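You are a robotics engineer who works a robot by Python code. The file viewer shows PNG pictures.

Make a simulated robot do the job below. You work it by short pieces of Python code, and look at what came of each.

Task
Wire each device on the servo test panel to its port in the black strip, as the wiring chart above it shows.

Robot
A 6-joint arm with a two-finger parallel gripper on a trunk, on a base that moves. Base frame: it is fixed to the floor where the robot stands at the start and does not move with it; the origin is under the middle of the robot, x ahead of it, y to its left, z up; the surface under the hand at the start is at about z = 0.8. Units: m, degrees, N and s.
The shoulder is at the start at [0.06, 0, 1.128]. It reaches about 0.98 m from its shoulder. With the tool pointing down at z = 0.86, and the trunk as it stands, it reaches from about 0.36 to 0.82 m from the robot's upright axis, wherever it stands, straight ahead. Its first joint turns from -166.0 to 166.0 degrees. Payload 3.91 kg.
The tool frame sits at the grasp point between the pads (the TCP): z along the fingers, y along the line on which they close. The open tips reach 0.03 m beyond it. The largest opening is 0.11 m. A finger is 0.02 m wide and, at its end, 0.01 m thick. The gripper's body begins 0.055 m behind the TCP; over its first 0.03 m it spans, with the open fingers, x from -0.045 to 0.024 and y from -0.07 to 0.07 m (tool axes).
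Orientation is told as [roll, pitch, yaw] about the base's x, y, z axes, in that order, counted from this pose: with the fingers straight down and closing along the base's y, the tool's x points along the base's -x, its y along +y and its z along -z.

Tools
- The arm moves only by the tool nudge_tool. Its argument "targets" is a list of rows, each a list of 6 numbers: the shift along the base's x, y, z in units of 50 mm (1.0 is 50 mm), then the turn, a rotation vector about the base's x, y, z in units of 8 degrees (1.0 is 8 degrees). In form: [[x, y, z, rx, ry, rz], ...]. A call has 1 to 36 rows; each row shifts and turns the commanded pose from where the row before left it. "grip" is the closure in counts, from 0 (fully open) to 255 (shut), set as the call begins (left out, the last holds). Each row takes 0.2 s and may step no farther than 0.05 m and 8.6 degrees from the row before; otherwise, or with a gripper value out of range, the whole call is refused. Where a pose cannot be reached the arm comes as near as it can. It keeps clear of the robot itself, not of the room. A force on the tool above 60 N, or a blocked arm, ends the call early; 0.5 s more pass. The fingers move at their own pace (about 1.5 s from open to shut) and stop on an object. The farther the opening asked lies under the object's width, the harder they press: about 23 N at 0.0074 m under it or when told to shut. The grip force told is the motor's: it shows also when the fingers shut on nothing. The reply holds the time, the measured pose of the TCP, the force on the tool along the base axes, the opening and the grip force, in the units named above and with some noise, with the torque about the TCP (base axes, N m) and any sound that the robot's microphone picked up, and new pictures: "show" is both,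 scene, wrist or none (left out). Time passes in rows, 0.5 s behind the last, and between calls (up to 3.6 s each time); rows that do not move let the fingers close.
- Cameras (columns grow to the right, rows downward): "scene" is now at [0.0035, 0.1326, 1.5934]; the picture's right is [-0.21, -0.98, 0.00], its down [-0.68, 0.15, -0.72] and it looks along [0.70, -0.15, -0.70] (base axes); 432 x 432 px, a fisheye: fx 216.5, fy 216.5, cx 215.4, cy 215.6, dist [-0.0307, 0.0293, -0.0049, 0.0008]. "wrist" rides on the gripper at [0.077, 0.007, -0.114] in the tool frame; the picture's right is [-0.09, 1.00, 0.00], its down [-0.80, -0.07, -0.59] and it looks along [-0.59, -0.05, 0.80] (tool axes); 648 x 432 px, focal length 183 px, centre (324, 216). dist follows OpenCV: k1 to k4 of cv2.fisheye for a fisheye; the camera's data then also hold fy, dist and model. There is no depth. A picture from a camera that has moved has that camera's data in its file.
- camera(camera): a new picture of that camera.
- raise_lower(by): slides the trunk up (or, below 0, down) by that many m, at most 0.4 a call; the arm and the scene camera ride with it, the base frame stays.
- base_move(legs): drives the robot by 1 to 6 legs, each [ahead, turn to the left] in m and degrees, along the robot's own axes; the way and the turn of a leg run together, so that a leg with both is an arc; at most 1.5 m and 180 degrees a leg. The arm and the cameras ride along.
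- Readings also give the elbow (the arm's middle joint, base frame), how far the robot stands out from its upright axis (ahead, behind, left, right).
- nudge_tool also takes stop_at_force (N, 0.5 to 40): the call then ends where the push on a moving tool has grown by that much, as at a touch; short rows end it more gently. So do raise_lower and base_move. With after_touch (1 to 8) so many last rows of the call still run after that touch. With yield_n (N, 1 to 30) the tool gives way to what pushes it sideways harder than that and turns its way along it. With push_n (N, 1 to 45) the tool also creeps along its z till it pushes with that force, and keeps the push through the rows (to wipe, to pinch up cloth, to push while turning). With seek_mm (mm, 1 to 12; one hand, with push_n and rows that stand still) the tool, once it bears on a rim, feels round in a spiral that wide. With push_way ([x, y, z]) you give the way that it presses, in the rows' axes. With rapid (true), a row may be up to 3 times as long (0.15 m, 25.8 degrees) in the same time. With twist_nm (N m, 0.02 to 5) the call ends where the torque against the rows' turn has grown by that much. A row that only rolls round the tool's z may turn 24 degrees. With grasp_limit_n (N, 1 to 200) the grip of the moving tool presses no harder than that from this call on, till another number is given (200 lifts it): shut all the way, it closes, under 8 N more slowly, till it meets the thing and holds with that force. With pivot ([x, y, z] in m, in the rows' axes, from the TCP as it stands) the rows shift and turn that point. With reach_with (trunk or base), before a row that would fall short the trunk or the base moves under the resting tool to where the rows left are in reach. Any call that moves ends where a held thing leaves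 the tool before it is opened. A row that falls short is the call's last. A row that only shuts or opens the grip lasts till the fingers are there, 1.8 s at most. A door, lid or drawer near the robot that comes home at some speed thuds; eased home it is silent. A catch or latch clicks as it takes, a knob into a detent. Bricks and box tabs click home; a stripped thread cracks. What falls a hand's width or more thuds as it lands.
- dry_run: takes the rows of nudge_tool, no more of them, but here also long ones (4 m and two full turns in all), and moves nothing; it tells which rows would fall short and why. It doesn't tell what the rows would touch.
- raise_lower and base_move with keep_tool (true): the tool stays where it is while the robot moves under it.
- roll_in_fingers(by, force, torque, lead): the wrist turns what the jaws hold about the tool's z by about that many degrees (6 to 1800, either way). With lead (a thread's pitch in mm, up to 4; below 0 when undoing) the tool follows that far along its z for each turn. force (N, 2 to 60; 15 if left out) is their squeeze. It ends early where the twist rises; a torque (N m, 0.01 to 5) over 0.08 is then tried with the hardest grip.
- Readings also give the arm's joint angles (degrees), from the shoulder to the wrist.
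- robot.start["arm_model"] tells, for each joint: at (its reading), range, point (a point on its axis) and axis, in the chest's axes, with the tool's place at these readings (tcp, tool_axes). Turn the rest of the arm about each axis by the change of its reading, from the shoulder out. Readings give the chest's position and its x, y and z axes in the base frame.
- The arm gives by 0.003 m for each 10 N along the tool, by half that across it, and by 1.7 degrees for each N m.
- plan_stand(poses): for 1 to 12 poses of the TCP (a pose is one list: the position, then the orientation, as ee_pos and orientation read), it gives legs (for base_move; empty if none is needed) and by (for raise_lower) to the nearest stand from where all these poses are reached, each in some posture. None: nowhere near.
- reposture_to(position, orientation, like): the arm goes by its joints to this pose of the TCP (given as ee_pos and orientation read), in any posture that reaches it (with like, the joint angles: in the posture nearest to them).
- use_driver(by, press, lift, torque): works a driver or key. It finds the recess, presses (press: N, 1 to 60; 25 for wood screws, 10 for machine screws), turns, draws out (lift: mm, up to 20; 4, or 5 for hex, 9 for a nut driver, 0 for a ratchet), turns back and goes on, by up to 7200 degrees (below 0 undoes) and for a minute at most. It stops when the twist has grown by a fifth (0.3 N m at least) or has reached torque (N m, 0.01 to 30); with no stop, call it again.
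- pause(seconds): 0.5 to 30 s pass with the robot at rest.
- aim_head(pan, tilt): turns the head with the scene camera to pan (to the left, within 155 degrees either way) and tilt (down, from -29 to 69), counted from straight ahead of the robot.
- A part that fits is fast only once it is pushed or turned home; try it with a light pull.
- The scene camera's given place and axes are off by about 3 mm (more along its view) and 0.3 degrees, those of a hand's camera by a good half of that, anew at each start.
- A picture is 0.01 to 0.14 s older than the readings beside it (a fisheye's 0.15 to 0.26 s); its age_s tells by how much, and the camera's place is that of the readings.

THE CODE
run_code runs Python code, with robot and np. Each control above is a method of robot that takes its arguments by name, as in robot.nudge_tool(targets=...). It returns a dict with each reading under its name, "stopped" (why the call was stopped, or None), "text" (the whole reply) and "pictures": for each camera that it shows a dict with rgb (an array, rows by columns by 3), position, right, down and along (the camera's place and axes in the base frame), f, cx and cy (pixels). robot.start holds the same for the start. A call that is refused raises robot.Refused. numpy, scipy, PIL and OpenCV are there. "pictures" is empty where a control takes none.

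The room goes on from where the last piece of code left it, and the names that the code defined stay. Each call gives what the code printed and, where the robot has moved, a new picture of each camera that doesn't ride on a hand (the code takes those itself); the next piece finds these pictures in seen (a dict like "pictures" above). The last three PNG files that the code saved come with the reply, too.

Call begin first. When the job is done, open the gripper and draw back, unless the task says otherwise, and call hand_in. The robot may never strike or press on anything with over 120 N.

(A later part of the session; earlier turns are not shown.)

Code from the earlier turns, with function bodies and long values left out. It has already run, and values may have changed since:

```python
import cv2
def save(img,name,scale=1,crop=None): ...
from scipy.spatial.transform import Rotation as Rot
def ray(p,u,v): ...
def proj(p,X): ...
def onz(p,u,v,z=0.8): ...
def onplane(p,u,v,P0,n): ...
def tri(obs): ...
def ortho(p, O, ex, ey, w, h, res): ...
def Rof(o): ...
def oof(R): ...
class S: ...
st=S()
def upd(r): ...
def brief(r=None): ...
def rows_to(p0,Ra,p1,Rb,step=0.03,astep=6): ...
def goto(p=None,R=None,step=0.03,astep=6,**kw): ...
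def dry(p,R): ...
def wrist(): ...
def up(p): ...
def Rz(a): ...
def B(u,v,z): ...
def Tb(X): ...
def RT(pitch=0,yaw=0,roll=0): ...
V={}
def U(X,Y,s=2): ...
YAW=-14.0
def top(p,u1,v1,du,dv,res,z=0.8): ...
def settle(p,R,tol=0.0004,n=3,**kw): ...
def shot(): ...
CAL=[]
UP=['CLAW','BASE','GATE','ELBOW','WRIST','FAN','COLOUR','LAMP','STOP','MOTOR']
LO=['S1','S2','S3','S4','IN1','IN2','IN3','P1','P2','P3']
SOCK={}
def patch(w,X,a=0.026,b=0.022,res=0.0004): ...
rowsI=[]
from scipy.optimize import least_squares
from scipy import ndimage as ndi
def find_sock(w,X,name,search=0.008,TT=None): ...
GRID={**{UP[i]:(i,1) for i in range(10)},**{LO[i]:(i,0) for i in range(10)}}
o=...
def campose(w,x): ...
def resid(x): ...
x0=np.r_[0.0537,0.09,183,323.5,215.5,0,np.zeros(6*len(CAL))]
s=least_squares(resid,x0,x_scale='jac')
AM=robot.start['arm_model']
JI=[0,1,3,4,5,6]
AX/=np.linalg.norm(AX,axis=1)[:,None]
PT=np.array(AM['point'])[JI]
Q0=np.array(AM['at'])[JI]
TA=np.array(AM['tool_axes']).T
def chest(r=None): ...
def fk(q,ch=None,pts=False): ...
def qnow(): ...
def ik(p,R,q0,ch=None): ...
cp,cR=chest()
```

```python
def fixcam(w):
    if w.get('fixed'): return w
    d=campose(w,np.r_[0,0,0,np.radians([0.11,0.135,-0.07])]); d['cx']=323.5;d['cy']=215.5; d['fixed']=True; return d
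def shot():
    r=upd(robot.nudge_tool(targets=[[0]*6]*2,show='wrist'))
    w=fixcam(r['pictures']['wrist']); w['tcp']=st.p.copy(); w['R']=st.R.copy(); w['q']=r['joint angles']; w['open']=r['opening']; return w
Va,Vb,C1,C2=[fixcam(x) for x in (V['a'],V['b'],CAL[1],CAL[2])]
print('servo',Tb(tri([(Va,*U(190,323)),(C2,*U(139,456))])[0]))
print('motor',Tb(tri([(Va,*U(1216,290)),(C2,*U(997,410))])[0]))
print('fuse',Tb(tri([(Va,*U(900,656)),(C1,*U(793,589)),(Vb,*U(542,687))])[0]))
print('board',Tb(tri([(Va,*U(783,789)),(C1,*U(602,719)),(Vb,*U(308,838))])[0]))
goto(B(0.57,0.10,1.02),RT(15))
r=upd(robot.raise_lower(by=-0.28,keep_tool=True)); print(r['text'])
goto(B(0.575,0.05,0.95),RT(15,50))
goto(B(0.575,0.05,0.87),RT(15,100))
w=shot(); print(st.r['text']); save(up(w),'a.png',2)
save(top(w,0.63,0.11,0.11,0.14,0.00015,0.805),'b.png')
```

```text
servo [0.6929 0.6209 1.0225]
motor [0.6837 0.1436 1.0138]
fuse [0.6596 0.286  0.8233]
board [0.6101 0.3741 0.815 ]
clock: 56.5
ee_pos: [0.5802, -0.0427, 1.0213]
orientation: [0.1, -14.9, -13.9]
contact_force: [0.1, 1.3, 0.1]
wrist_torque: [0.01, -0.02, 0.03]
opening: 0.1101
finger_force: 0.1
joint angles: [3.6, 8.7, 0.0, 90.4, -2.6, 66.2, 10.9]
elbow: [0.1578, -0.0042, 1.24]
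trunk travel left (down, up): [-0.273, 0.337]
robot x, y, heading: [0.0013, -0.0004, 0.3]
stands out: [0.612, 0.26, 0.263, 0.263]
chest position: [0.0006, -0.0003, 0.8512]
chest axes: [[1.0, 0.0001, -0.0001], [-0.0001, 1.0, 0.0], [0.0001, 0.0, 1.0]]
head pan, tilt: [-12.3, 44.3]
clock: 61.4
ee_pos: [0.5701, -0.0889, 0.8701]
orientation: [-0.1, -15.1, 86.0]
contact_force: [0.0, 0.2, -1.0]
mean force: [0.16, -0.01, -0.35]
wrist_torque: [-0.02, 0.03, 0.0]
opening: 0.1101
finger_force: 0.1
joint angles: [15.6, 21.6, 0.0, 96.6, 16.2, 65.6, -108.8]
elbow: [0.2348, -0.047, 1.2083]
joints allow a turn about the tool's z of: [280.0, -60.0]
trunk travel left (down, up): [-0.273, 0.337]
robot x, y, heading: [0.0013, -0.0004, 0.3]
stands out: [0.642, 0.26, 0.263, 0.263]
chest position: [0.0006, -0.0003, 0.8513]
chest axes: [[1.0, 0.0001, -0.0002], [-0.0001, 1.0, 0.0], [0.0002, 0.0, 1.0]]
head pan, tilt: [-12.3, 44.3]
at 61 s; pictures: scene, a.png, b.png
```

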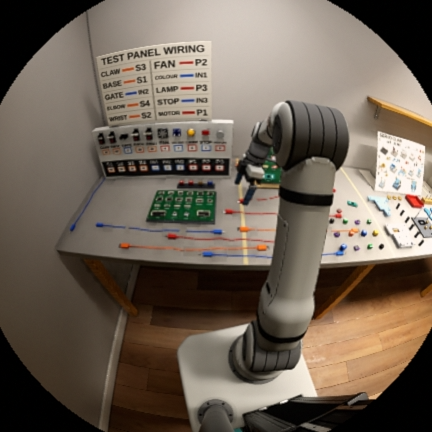

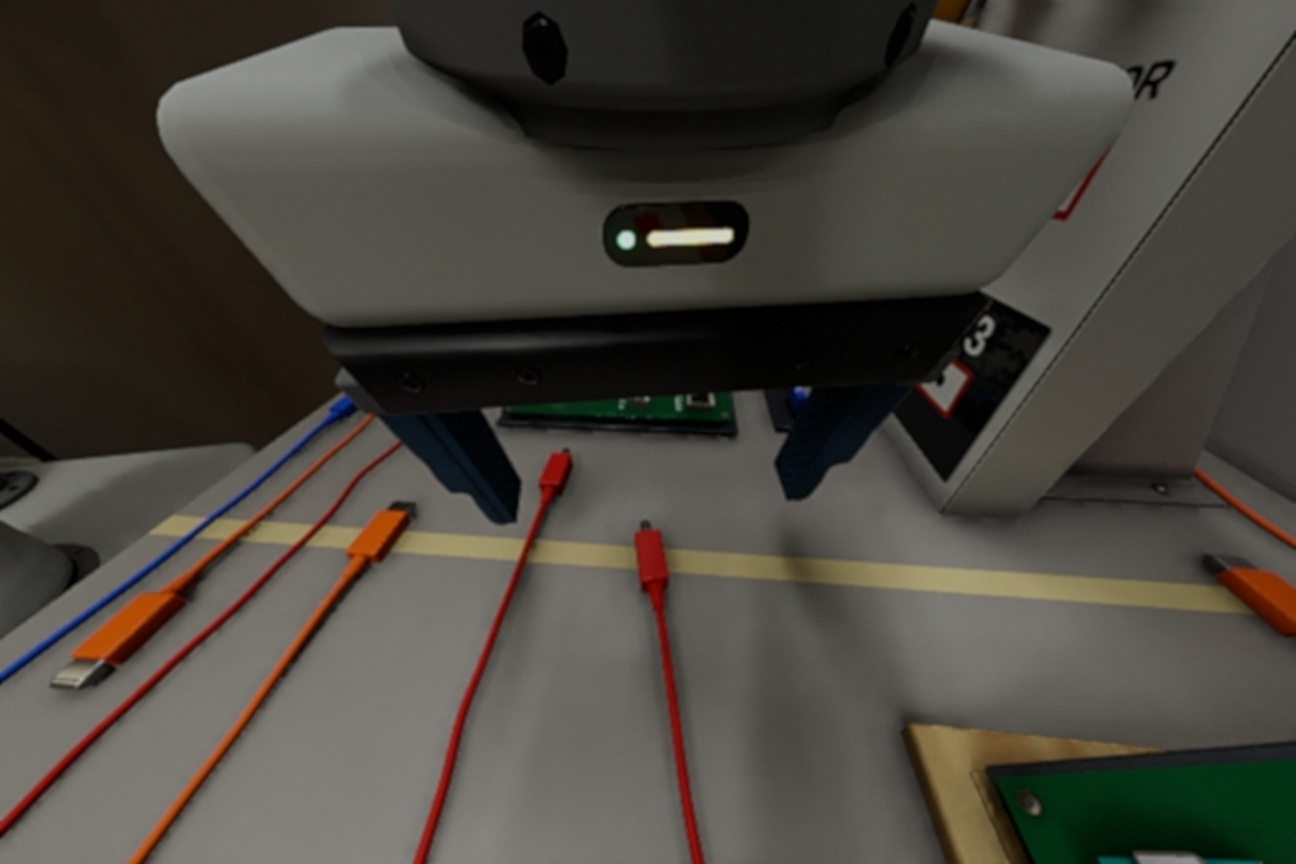

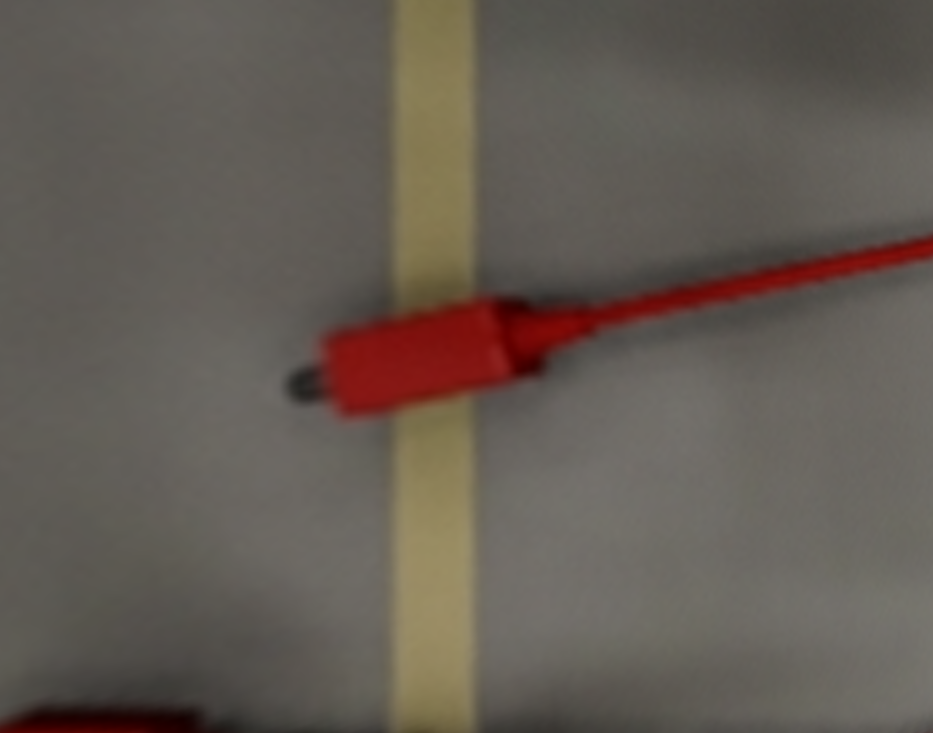

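```python
goto(B(0.575,0.05,0.90),RT(15,50))
goto(B(0.59,0.05,0.86),RT(35,8))
w_side=shot(); save(up(w_side),'a.png',2)
c=proj(w_side,B(0.576,0.048,0.804)); print(c)
def zoom(w,X,rad=30,sc=10,gain=1.0):
    c=proj(w,X) if len(X)==3 else np.asarray(X,float)
    M=np.array([[-1/sc,0,c[0]+rad],[0,-1/sc,c[1]+rad]])
    im=cv2.warpAffine(w['rgb'],M,(2*rad*sc,2*rad*sc),flags=cv2.INTER_CUBIC|cv2.WARP_INVERSE_MAP)
    return np.clip(im.astype(np.float32)*gain,0,255).astype(np.uint8)
z1=zoom(w_side,B(0.576,0.048,0.804),35,10,1.4)
goto(B(0.45,0.0,0.90),RT(25,50))
goto(B(0.358,-0.015,0.86),RT(38,90))
w_usb=shot(); save(up(w_usb),'b.png',2); print(st.r['joint angles'])
z2=zoom(w_usb,B(0.358,-0.015,0.804),35,10,1.4)
save(np.hstack([z1,z2]),'c.png')
```

```text
[320.2836 132.4948]
[41.7, 1.0, 0.0, 133.0, 35.7, 70.0, -137.3]
at 71 s; pictures: scene, a.png, b.png, c.png
```

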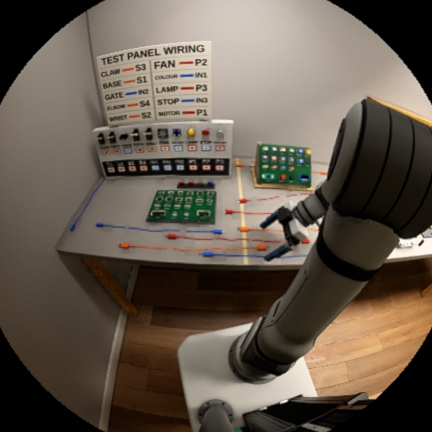

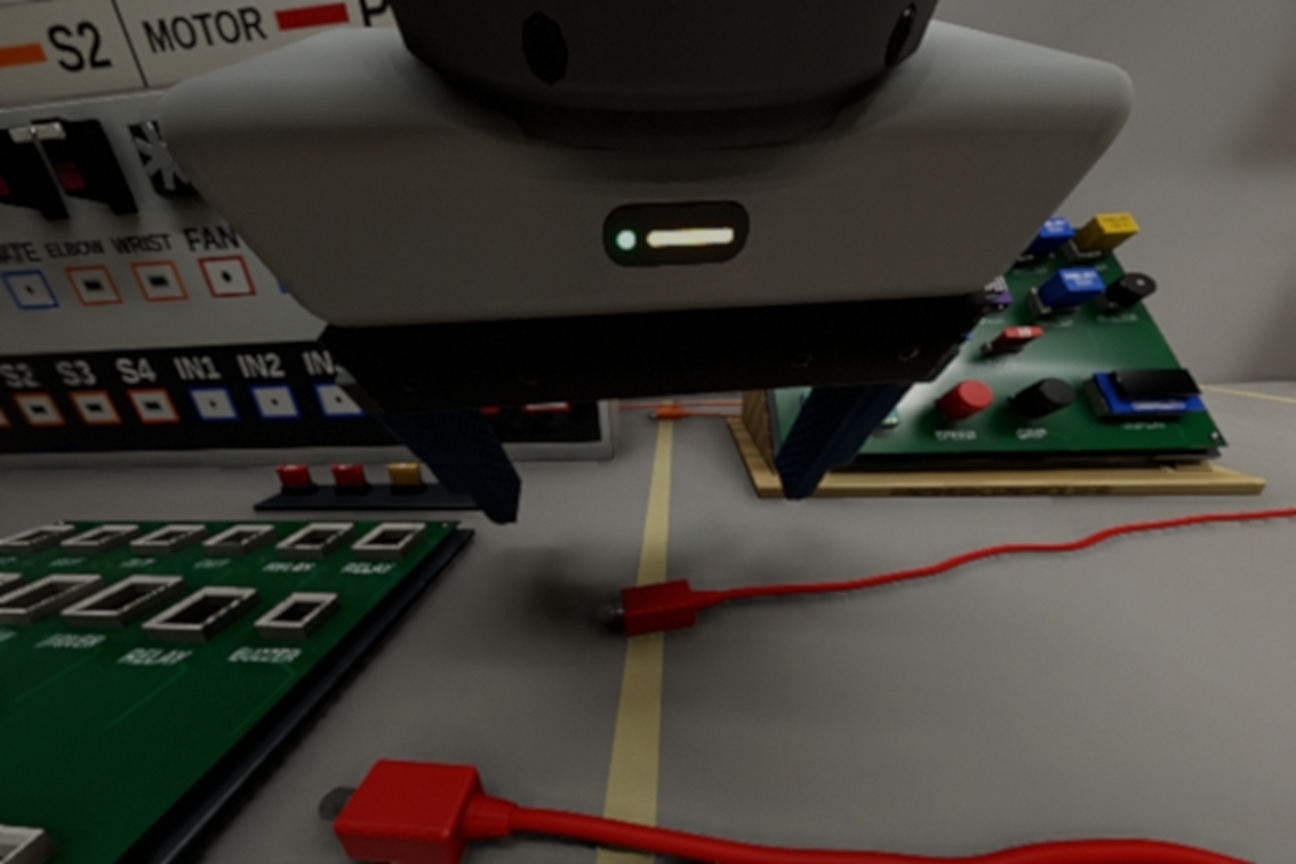

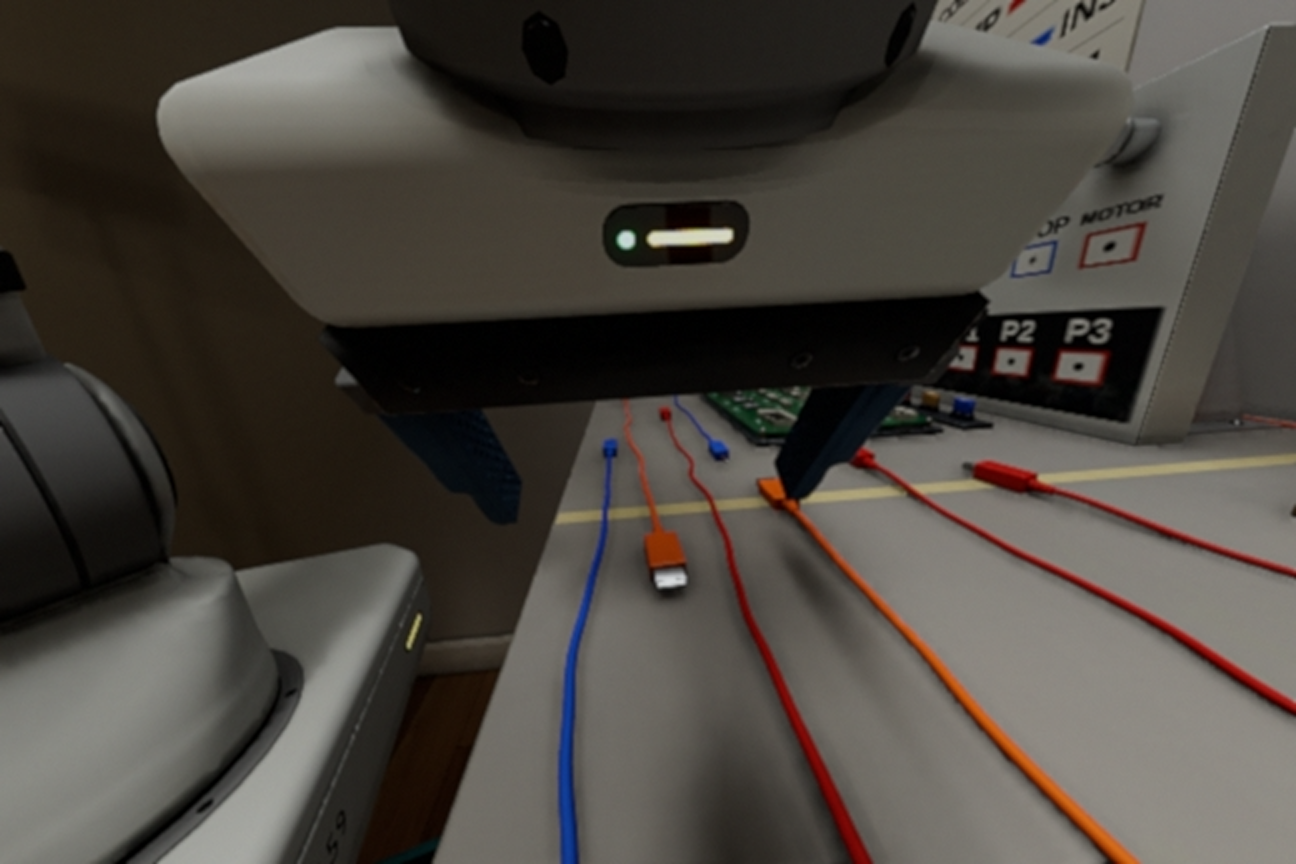

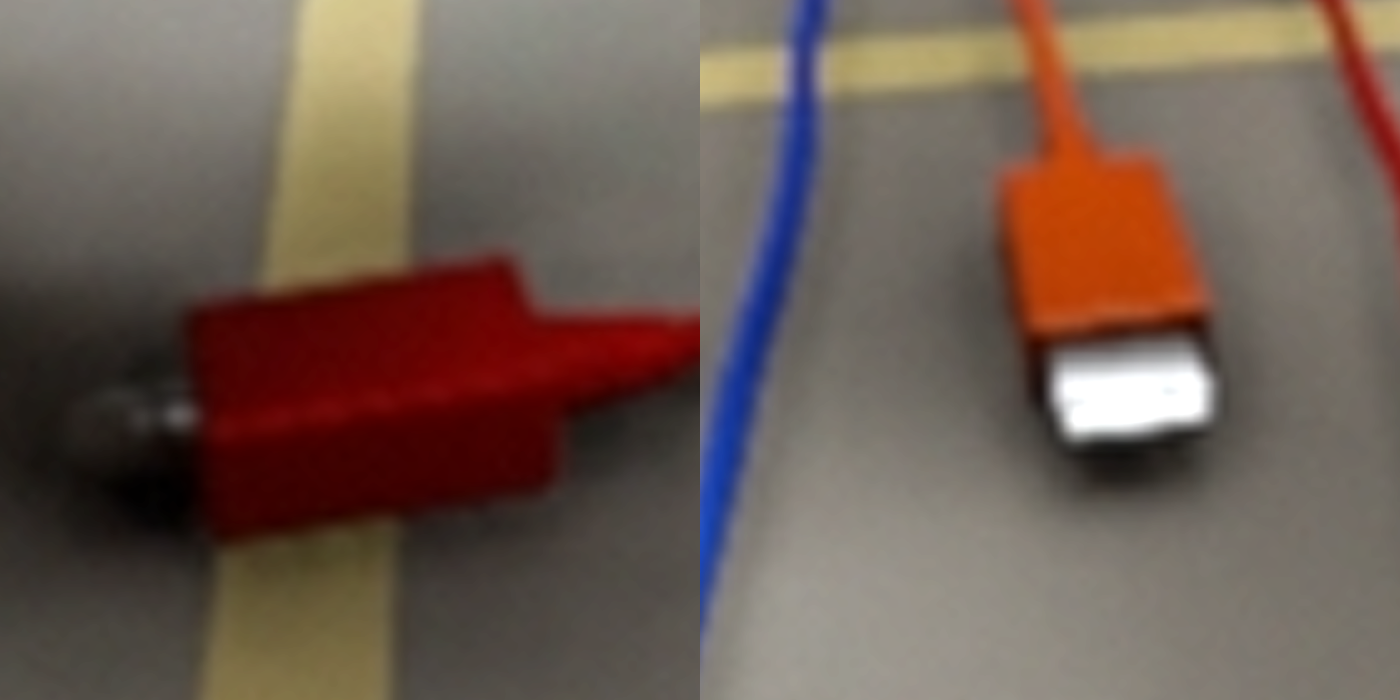

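```python
def nudge(rows,**kw):
    return upd(robot.nudge_tool(targets=[[float(x) for x in q] for q in rows],**kw))
def shift(d,rv=(0,0,0),step=0.03,astep=6,**kw):
    d=np.asarray(d,float); rv=np.asarray(rv,float)
    n=int(max(1,np.ceil(np.linalg.norm(d)/step-1e-9),np.ceil(np.linalg.norm(rv)/astep-1e-9)))
    rows=[np.r_[d/n/0.05,rv/n/8]]*n
    while rows:
        r=nudge(rows[:36],**kw); rows=rows[36:]
        if r['stopped']: break
    return r
def G(op): return int(np.clip(round(255*(1-op/0.11)),0,255))
goto(B(0.475,-0.02,0.90),RT(20,90),grip=G(0.012))
for th in (0,20,42):
    goto(B(0.475,-0.02,0.85),RT(th,90)); nudge([[0]*6]*2); brief()
    r=shift([0,0,-0.008]); 
    r=shift([0,0,-0.03],step=0.001,stop_at_force=3); print(r['text'][:400]); 
    r=nudge([[0]*6]*4); brief(); print(r.get('mean force'))
    if th==42:
        w_t=shot(); save(up(w_t),'a.png',2); save(zoom(w_t,(320,180),50,9,2),'b.png')
    shift([0,0,0.02])
```

```text
t 73.9 pos [0.4547, -0.1328, 0.8504] ori [-0.2, -0.1, 76.2] F [-0.6, 1.2, -0.7] T [0.01, 0.0, 0.0] open 0.0122 gf 0.1 stop None
clock: 78.0
ee_pos: [0.4554, -0.1336, 0.8311]
orientation: [-0.2, -0.1, 76.2]
contact_force: [0.1, -0.4, 0.6]
wrist_torque: [0.02, 0.0, -0.01]
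opening: 0.0122
finger_force: 0.3
joint angles: [18.8, 9.7, 0.0, 119.3, 0.2, 50.6, -95.2]
elbow: [0.1587, -0.0326, 1.2369]
joints allow a turn about the tool's z of: [260.0, -70.0]
trunk travel left (down, up): [-0.276, 0.334]
robot x, y, heading: [0.0013, 
t 78.8 pos [0.4554, -0.1336, 0.8311] ori [-0.2, -0.1, 76.2] F [-0.7, -0.1, 0.9] T [0.05, -0.01, 0.0] open 0.0122 gf 0.0 stop None
[-0.03, -0.03, 0.77]
t 81.3 pos [0.4568, -0.134, 0.8505] ori [0.3, -19.9, 76.2] F [0.0, 0.0, 0.3] T [0.04, -0.01, 0.02] open 0.0122 gf 0.1 stop None
clock: 85.0
ee_pos: [0.4577, -0.1342, 0.8317]
orientation: [0.3, -19.9, 76.2]
contact_force: [-0.7, 0.4, 0.2]
wrist_torque: [0.03, 0.04, -0.03]
opening: 0.0121
finger_force: 0.0
joint angles: [27.9, 12.5, 0.0, 117.5, 22.9, 57.4, -117.8]
elbow: [0.1681, -0.0584, 1.2319]
joints allow a turn about the tool's z of: [290.0, -50.0]
trunk travel left (down, up): [-0.276, 0.334]
robot x, y, heading: [0.00
t 85.9 pos [0.4577, -0.1342, 0.8318] ori [0.3, -19.9, 76.2] F [-0.1, 0.9, 1.6] T [0.03, -0.02, 0.0] open 0.0121 gf 0.0 stop None
[-0.24, 0.21, 0.84]
t 88.1 pos [0.4564, -0.1361, 0.85] ori [-0.4, -41.9, 76.4] F [-0.5, 0.3, 0.5] T [-0.03, 0.01, 0.01] open 0.0122 gf 0.0 stop None
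clock: 92.3
ee_pos: [0.4561, -0.134, 0.8299]
orientation: [-0.4, -41.9, 76.4]
contact_force: [-0.2, 0.5, 0.9]
wrist_torque: [0.02, 0.02, -0.02]
opening: 0.0122
finger_force: 0.0
joint angles: [36.3, 18.6, 0.0, 116.8, 41.4, 69.3, -136.3]
elbow: [0.1913, -0.0976, 1.2158]
joints allow a turn about the tool's z of: [300.0, -30.0]
trunk travel left (down, up): [-0.276, 0.334]
robot x, y, heading: [0.00
t 93.2 pos [0.4574, -0.1345, 0.8297] ori [-0.4, -41.9, 76.4] F [-0.1, -0.4, 0.6] T [-0.01, 0.0, 0.03] open 0.0123 gf 0.8 stop None
[-0.45, -0.11, 0.46]
at 94 s; pictures: scene, a.png, b.png
```

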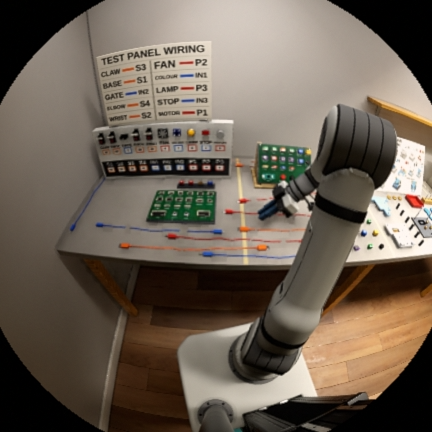

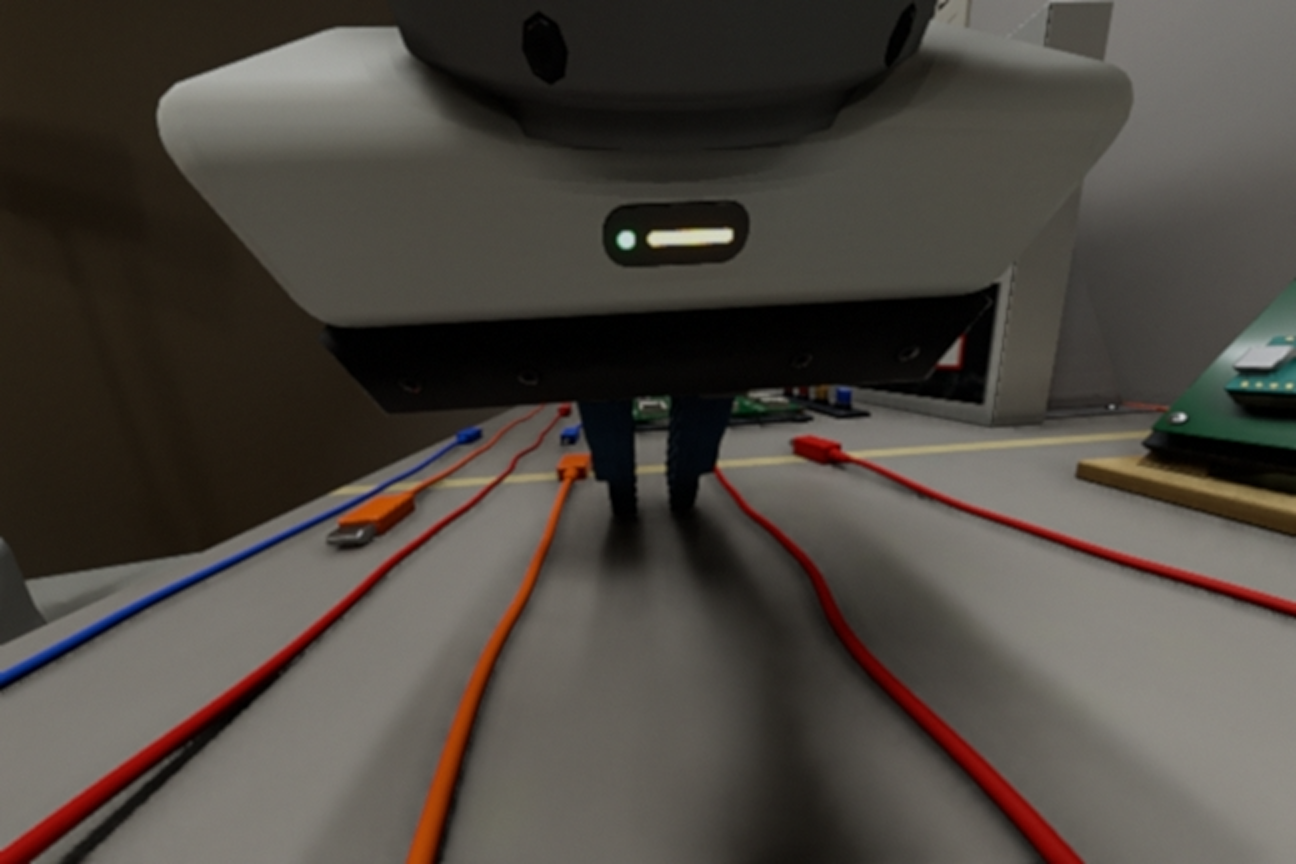

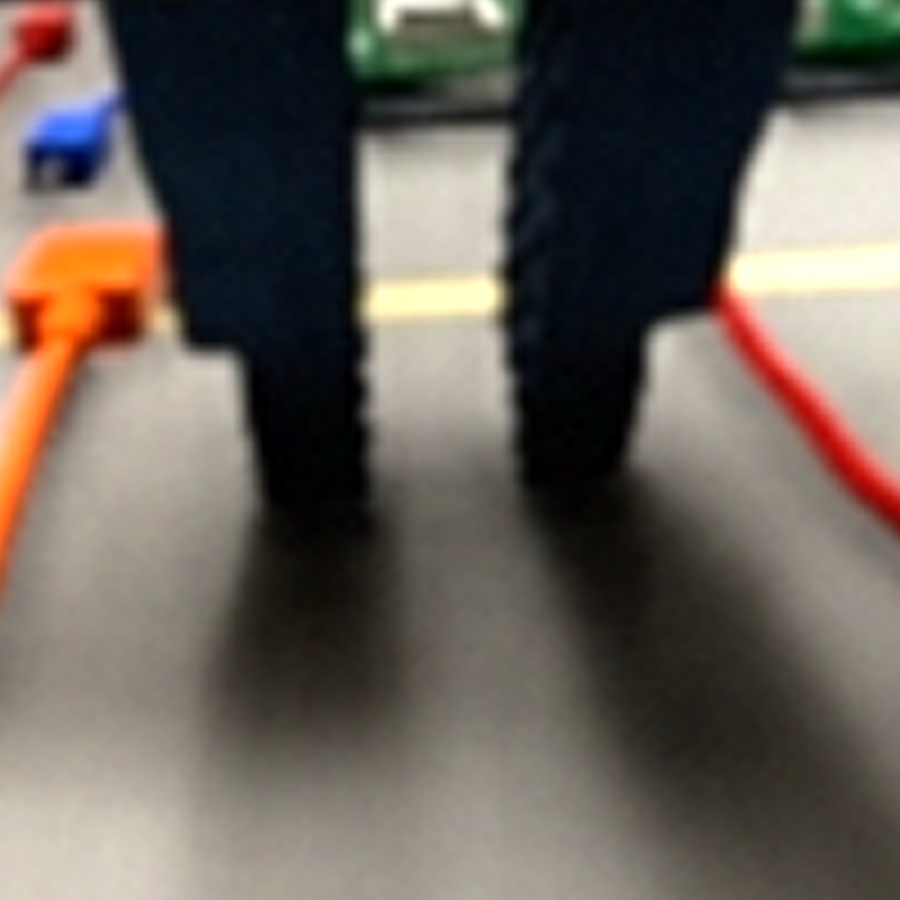

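```python
ZT=0.8005
from scipy.spatial import ConvexHull
def colourmap(rgb,col):
    a=rgb.astype(np.float32); R_,G_,B_=a[...,0],a[...,1],a[...,2]
    if col=='red': m=(R_-np.maximum(G_,B_))/(R_+12)/0.72
    elif col=='orange': m=(R_-B_)/(R_+12)/0.8*((R_-G_)/(R_+12)>0.12)
    else: m=(B_-R_)/(B_+25)/0.6*((B_-G_)/(B_+12)>0.12)
    return np.clip(m,0,1)
def hull_cov(uv,PX,sig=0.45):
    eq=ConvexHull(uv).equations
    sd=(PX@eq[:,:2].T+eq[:,2]).max(1)
    return 1/(1+np.exp(np.clip(sd/sig,-30,30)))
ang=np.linspace(0,2*np.pi,10,endpoint=False)
def ring(x,r): return np.c_[np.full(10,x),r*np.cos(ang),r*np.sin(ang)]
def parts(dim):
    L,W,H=dim[:3]
    box=np.array([[x,y,z] for x in(-L,0) for y in(-W/2,W/2) for z in(-H/2,H/2)])  # origin: middle of the body's front face
    return [box,np.r_[ring(-L,0.003),ring(-L-0.010,0.0019)],np.r_[ring(-L-0.01,0.0016),ring(-L-0.022,0.0016)]]
def window(w,P,Rp,dim,m=0.005):
    L,W,H=dim[:3]
    box=np.array([[x,y,z] for x in(-L-0.008,m*.8) for y in(-W/2-m,W/2+m) for z in(-H/2-m*.5,H/2+m*.5)])
    uv=proj(w,P+box@Rp.T); mk=np.zeros(w['rgb'].shape[:2],np.uint8)
    cv2.fillConvexPoly(mk,cv2.convexHull(np.round(uv).astype(np.int32)),1); ys,xs=np.nonzero(mk); return xs,ys
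def cover(w,P,Rp,dim,PX,sig=0.45):
    return np.max([hull_cov(proj(w,P+q@Rp.T),PX,sig) for q in parts(dim)],0)
def Rplug(yaw,pitch=0,roll=0): return Rot.from_euler('xyz',[roll,-pitch,YAW+yaw],degrees=True).as_matrix()
def draw(w,P,Rp,dim,rad=30,sc=8,gain=1.3,extra=()):
    c=proj(w,P-Rp[:,0]*dim[0]/2); im=zoom(w,c,rad,sc,gain).copy()
    f=lambda X:tuple(int(round(v)) for v in (c+rad-proj(w,X))*sc)
    b=P+parts(dim)[0]@Rp.T
    for i in range(8):
        for j in (1,2,4):
            if not i&j: cv2.line(im,f(b[i]),f(b[i|j]),(0,255,0),1)
    if len(dim)>3: cv2.line(im,f(P),f(P+Rp[:,0]*dim[3]),(255,255,0),1)
    for X in extra: cv2.circle(im,f(X),3,(0,255,255),1)
    return im
def fit_dims(ws,col,u,v,yaw,dim):
    P=B(u,v,ZT+dim[2]/2); x=np.r_[np.array(dim[:3])*1000,yaw,np.zeros(3*len(ws))]
    for it in range(3):
        D=[]
        for j,w in enumerate(ws):
            xs,ys=window(w,P+x[4+3*j:7+3*j]/1000,Rplug(x[3]),x[:3]/1000); D.append((np.c_[xs,ys].astype(float),colourmap(w['rgb'],col)[ys,xs]))
        def f(x):
            o=[cover(w,P+x[4+3*j:7+3*j]/1000,Rplug(x[3]),x[:3]/1000,D[j][0],(1.2,0.6,0.45)[it])-D[j][1] for j,w in enumerate(ws)]
            return np.concatenate(o+[x[6::3]*3])
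        x=least_squares(f,x,diff_step=None).x
    print(np.round(x,2))
    return [draw(w,P+x[4+3*j:7+3*j]/1000,Rplug(x[3]),x[:3]/1000) for j,w in enumerate(ws)]
w_top=w
ims=fit_dims([w_top,w_side,w_usb,w_t],'red',0.5735,0.06,102,(0.0255,0.0115,0.009))
ims2=fit_dims([w_top,w_usb,w_t],'orange',0.360,-0.015,-88,(0.028,0.016,0.008))
save(np.hstack(ims),'a.png'); save(np.hstack(ims2),'b.png')
```

```text
[ 26.66  12.75  10.25 102.77  -0.37  -2.57   0.05  -5.93   0.57   0.04  -1.25  -3.4   -0.05   5.31   2.67   0.03]
[ 25.88  17.25   6.07 -89.38   2.12  -1.48   0.11   4.09   2.75  -0.16   1.86   5.37   0.08]
at 94 s; pictures: a.png, b.png
```

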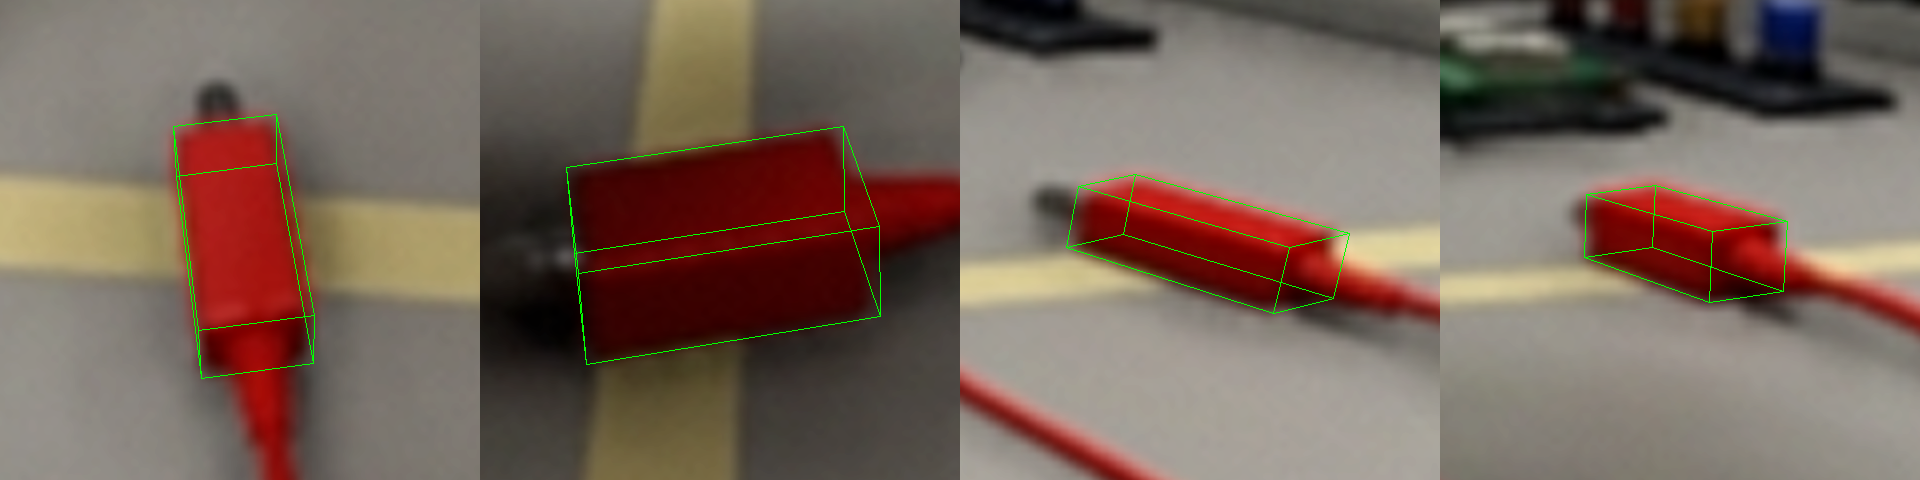

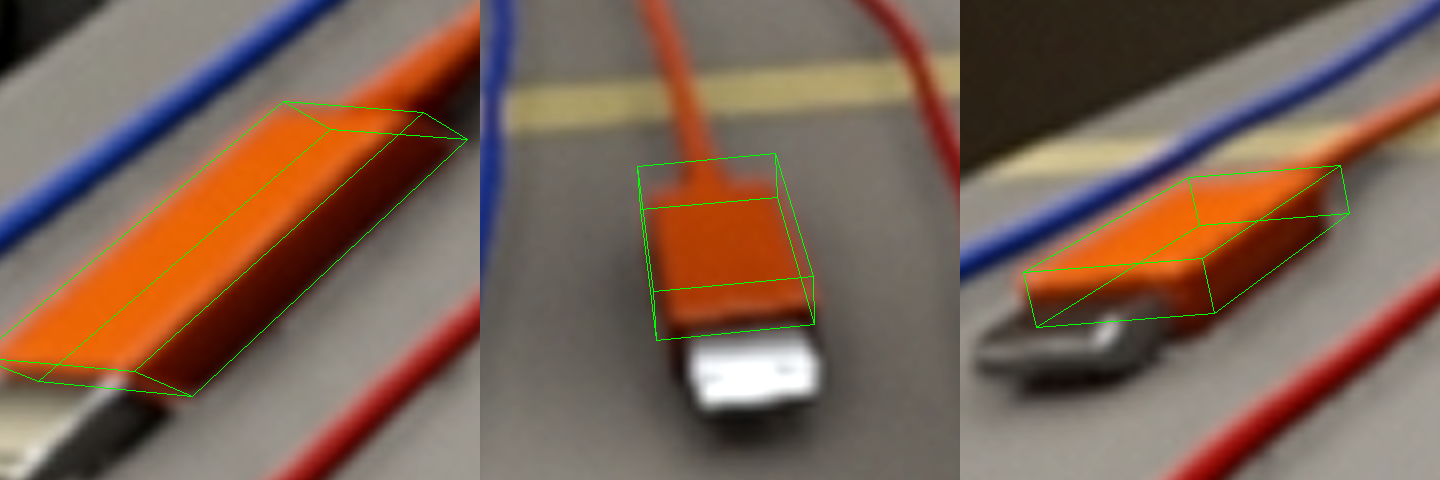

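```python
DIM={'red':(0.026,0.012,0.0095,0.0095),'orange':(0.026,0.017,0.0085,0.012),'blue':(0.026,0.0105,0.009,0.014)}
TH=42
CT=np.array([0.01,0,0.03])   # lowest fingertip corner, tool axes
def corner(): return st.p+st.R@CT
def gotoC(C,R,**kw): return goto(np.asarray(C)-R@CT,R,**kw)
def fit_table(w,col,P,yaw,z=None,mask=None):
    dim=DIM[col]; z=(ZT if z is None else z)+dim[2]/2-0.0003
    x=np.r_[P[0]*1000,P[1]*1000,yaw]; cm=colourmap(w['rgb'],col)
    for it,(sig,m) in enumerate([(2.0,0.011),(1.0,0.006),(0.5,0.004)]):
        xs,ys=window(w,np.r_[x[:2]/1000,z],Rplug(x[2]),dim,m); PX=np.c_[xs,ys].astype(float); d=cm[ys,xs]
        xi=x.copy()
        s=least_squares(lambda e:cover(w,np.r_[(xi[:2]+e[:2])/1000,z],Rplug(xi[2]+e[2]),dim,PX,sig)-d,np.zeros(3))
        x=xi+s.x
    return np.r_[x[:2]/1000,z],x[2],float(np.sqrt(np.mean(s.fun**2)))
def hdir(yaw): return Rplug(yaw)[:,0]
BACK=0.018
P=B(0.5735,0.06,0.805)+[-0.0004,-0.0026,0]; yaw=102.8
shift([0,0,0.03],grip=G(0.034))
C=P-hdir(yaw)*BACK; C[2]=ZT+0.03
gotoC(C,RT(TH,yaw)); w=shot(); print(st.r['joint angles'])
P,yaw,e=fit_table(w,'red',P,yaw); print(Tb(P),yaw,e)
save(up(w),'a.png',2); save(draw(w,P,Rplug(yaw),DIM['red']),'b.png')
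```

```text
[26.2, 29.7, 0.0, 93.3, 38.0, 80.1, -129.6]
[0.5736 0.058  0.8049] 103.52802932885386 0.14342250543101664
at 97 s; pictures: scene, a.png, b.png
```

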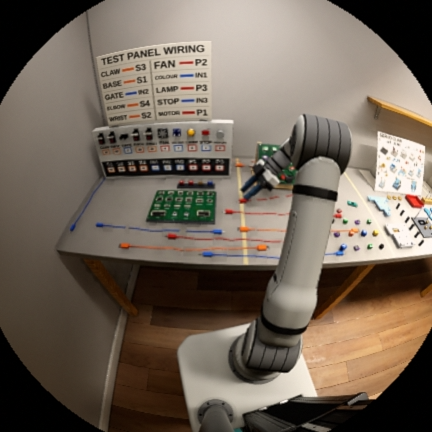

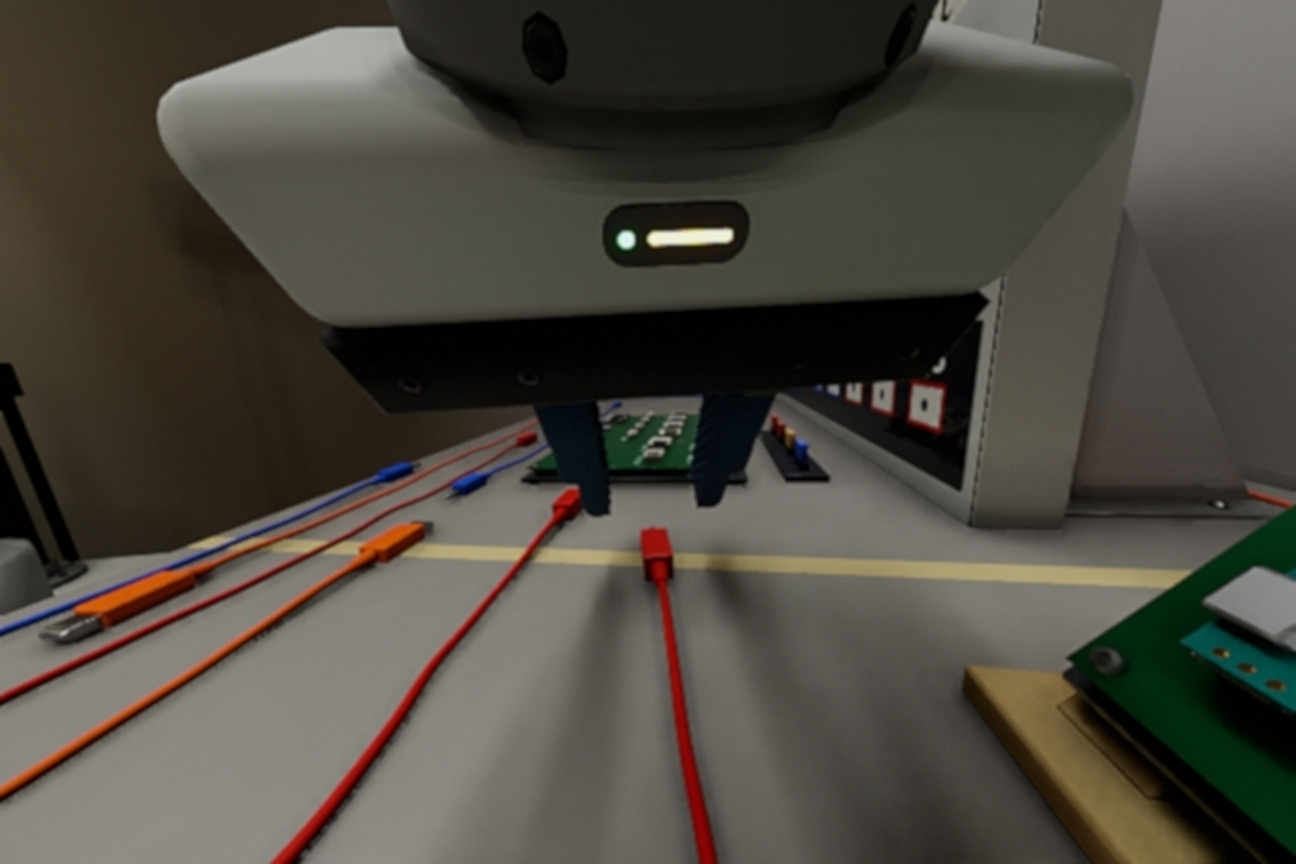

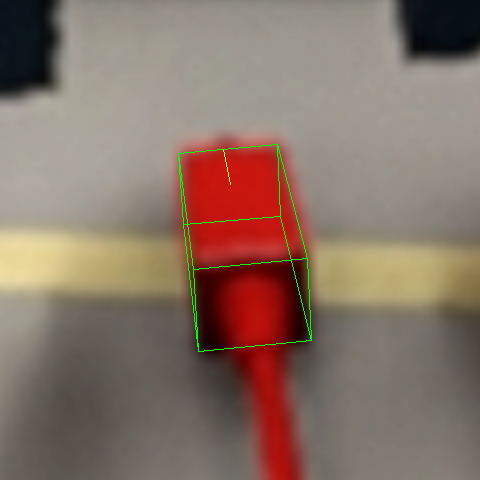

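```python
def touch_down(maxd=0.014):
    r=shift([0,0,-maxd],step=0.001,stop_at_force=2.5)
    return r
C=P-hdir(yaw)*BACK; C[2]=ZT+0.006
gotoC(C,RT(TH,yaw),step=0.008); r=touch_down(); brief()
w=shot(); Cn=corner(); print(Tb(Cn))
P,yaw,e=fit_table(w,'red',P,yaw,z=Cn[2]); print(Tb(P),yaw,e, 'rel',(P-Cn)@Rplug(yaw), oof(st.R)[2]-YAW)
save(up(w),'a.png',2); save(draw(w,P,Rplug(yaw),DIM['red'],rad=40,extra=[Cn+st.R[:,1]*0.017,Cn-st.R[:,1]*0.017]),'b.png')
```

```text
t 100.2 pos [0.5687, -0.1137, 0.8279] ori [-0.3, -41.8, 89.4] F [-0.5, 0.5, 0.7] T [0.03, -0.01, 0.01] open 0.0341 gf 0.2 stop stopped in row 9: the force on the tool changed by as much as was asked; the commanded pose now lies on the row's line, as far along as the tool got
[0.5766 0.0395 0.7989]
[0.5733 0.0636 0.8033] 103.20691405425771 0.17009164796349882 rel [ 0.0242 -0.0024  0.0045] 103.40000000000002
at 101 s; pictures: scene, a.png, b.png
```

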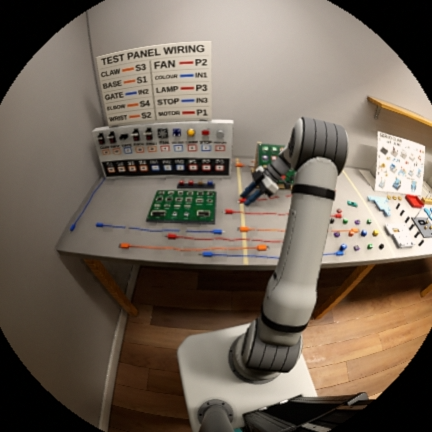

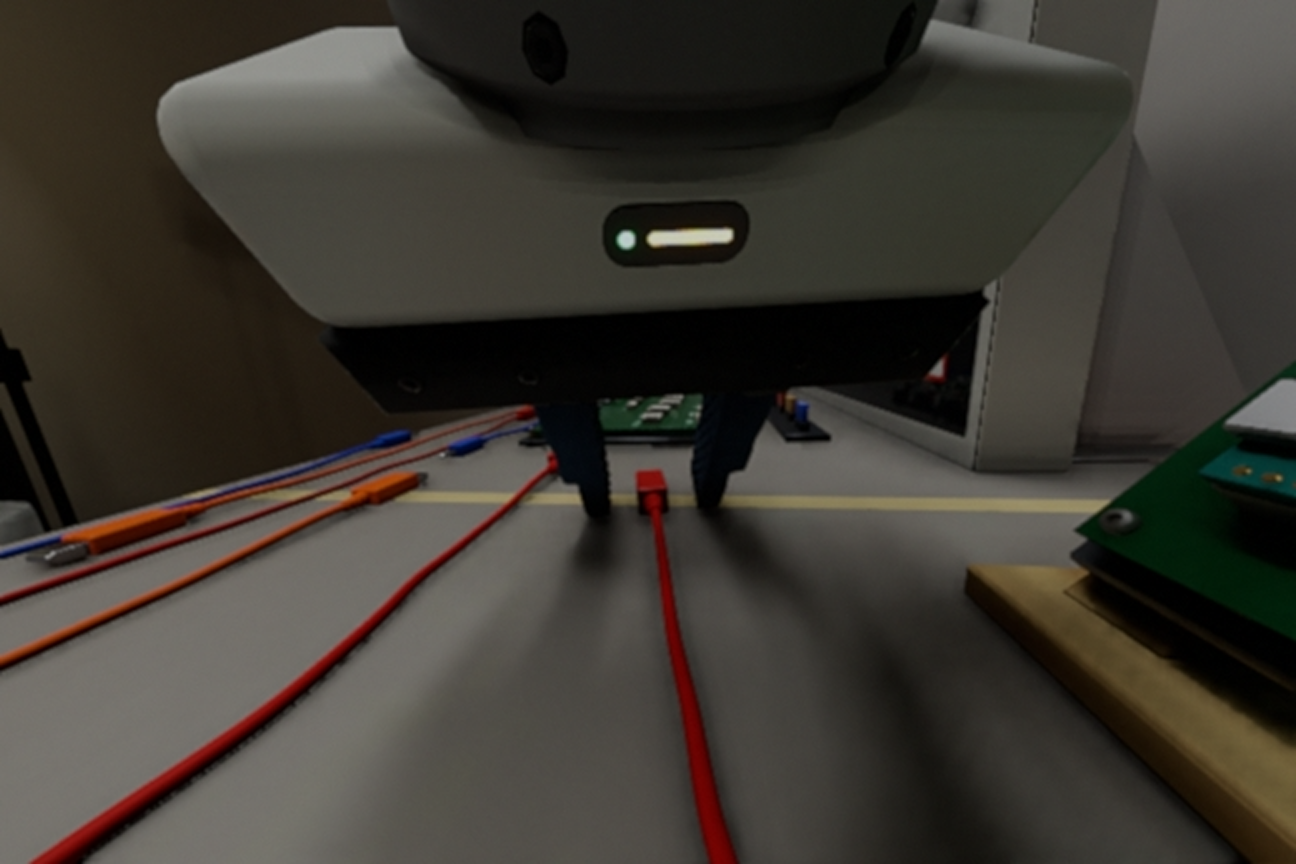

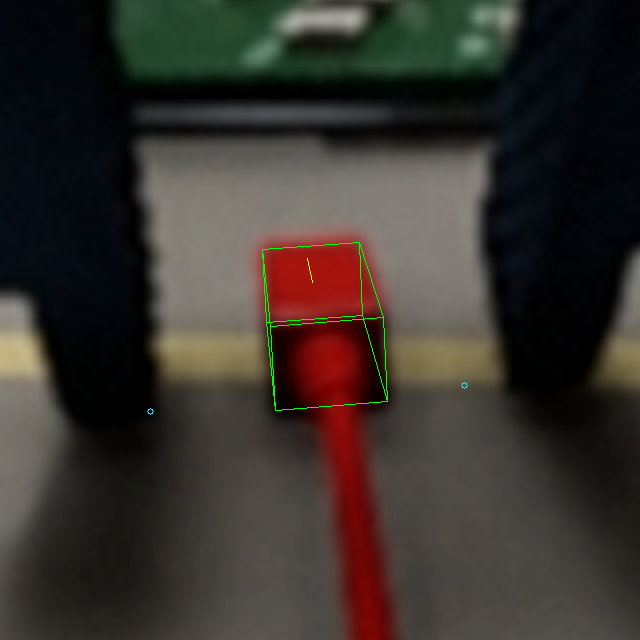

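```python
def RC(w): return np.stack([w['right'],w['down'],w['along']],1)
c=proj(w,P-Rplug(yaw)[:,0]*0.013); pxC=c+40-np.array([331,409])/8; print(pxC)
CC=np.r_[(pxC-[323.5,215.5])/183,1]*0.1535
RCT=Rot.from_matrix(np.array([x['R'].T@RC(fixcam(x)) for x in CAL])).mean().as_matrix()  # camera axes in tool axes
print('camera in tool',CT-RCT@CC)
def Cof(w): return w['position']+RC(w)@CC      # fingertip corner, in the picture's own frame
def Rtool(w): return RC(w)@RCT.T
Cn=Cof(w); print(Tb(Cn),Tb(corner()))
P,yaw,e=fit_table(w,'red',P,yaw,z=Cn[2]); print(Tb(P),yaw,e, 'rel',(P-Cn)@Rplug(yaw))
d=P-hdir(yaw)*BACK-Cn; d[2]=0
shift([0,0,0.003]); shift(d); touch_down(0.006); w=shot(); brief(); Cn=Cof(w)
P,yaw,e=fit_table(w,'red',P,yaw,z=Cn[2]); print(Tb(P),yaw,e, 'rel',(P-Cn)@Rplug(yaw))
save(draw(w,P,Rplug(yaw),DIM['red'],rad=40,extra=[Cn+st.R[:,1]*0.018,Cn-st.R[:,1]*0.018]),'b.png')
```

```text
[320.5581 175.1144]
camera in tool [ 0.0734  0.0078 -0.1136]
[0.5797 0.0355 0.7995] [0.5766 0.0395 0.7989]
[0.5735 0.0625 0.8039] 103.18977305276391 0.16054699508343243 rel [ 0.0277 -0.0001  0.0045]
t 103.9 pos [0.5697, -0.1042, 0.8292] ori [-0.3, -41.8, 89.4] F [0.8, -0.3, 0.6] T [-0.01, 0.01, 0.01] open 0.0342 gf 0.0 stop None
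[0.572  0.0618 0.8028] 103.61901422684656 0.1713535026102355 rel [0.0178 0.0006 0.0045]
at 104 s; pictures: scene, b.png
```

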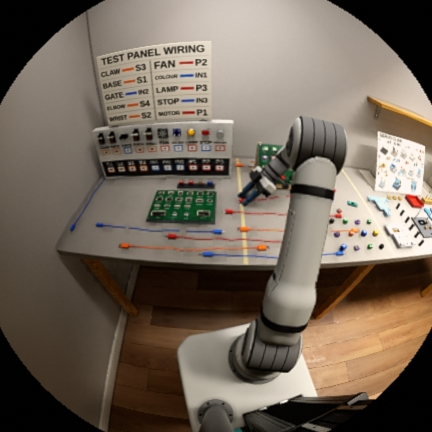

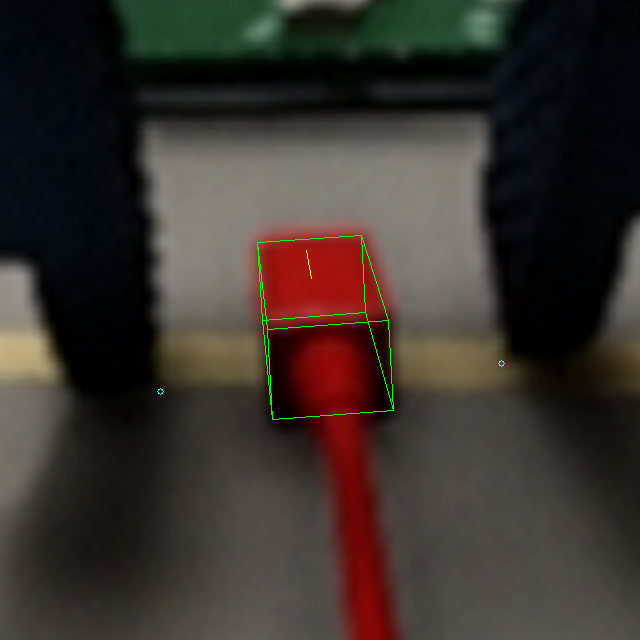

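```python
r=nudge([[0]*6]*5,grip=255); brief()
w_g=shot(); brief()
shift([0,0,0.02],step=0.005); w_l=shot(); brief()
save(np.hstack([zoom(w_g,pxC,30,10,1.5),zoom(w_l,pxC,30,10,1.5)]),'a.png')
save(up(w_l),'b.png',2)
```

```text
t 105.5 pos [0.5707, -0.1051, 0.8295] ori [0.1, -41.8, 89.4] F [0.4, 0.0, 1.1] T [0.05, -0.03, 0.04] open 0.0125 gf 23.0 stop None
t 106.0 pos [0.5707, -0.1051, 0.8295] ori [0.1, -41.8, 89.4] F [0.2, 0.8, 0.7] T [0.02, -0.03, 0.01] open 0.0125 gf 23.4 stop None
t 107.7 pos [0.5714, -0.1048, 0.8486] ori [0.1, -41.8, 89.4] F [-1.0, 0.8, -0.2] T [-0.01, -0.01, -0.01] open 0.0125 gf 23.4 stop None
at 108 s; pictures: scene, a.png, b.png
```

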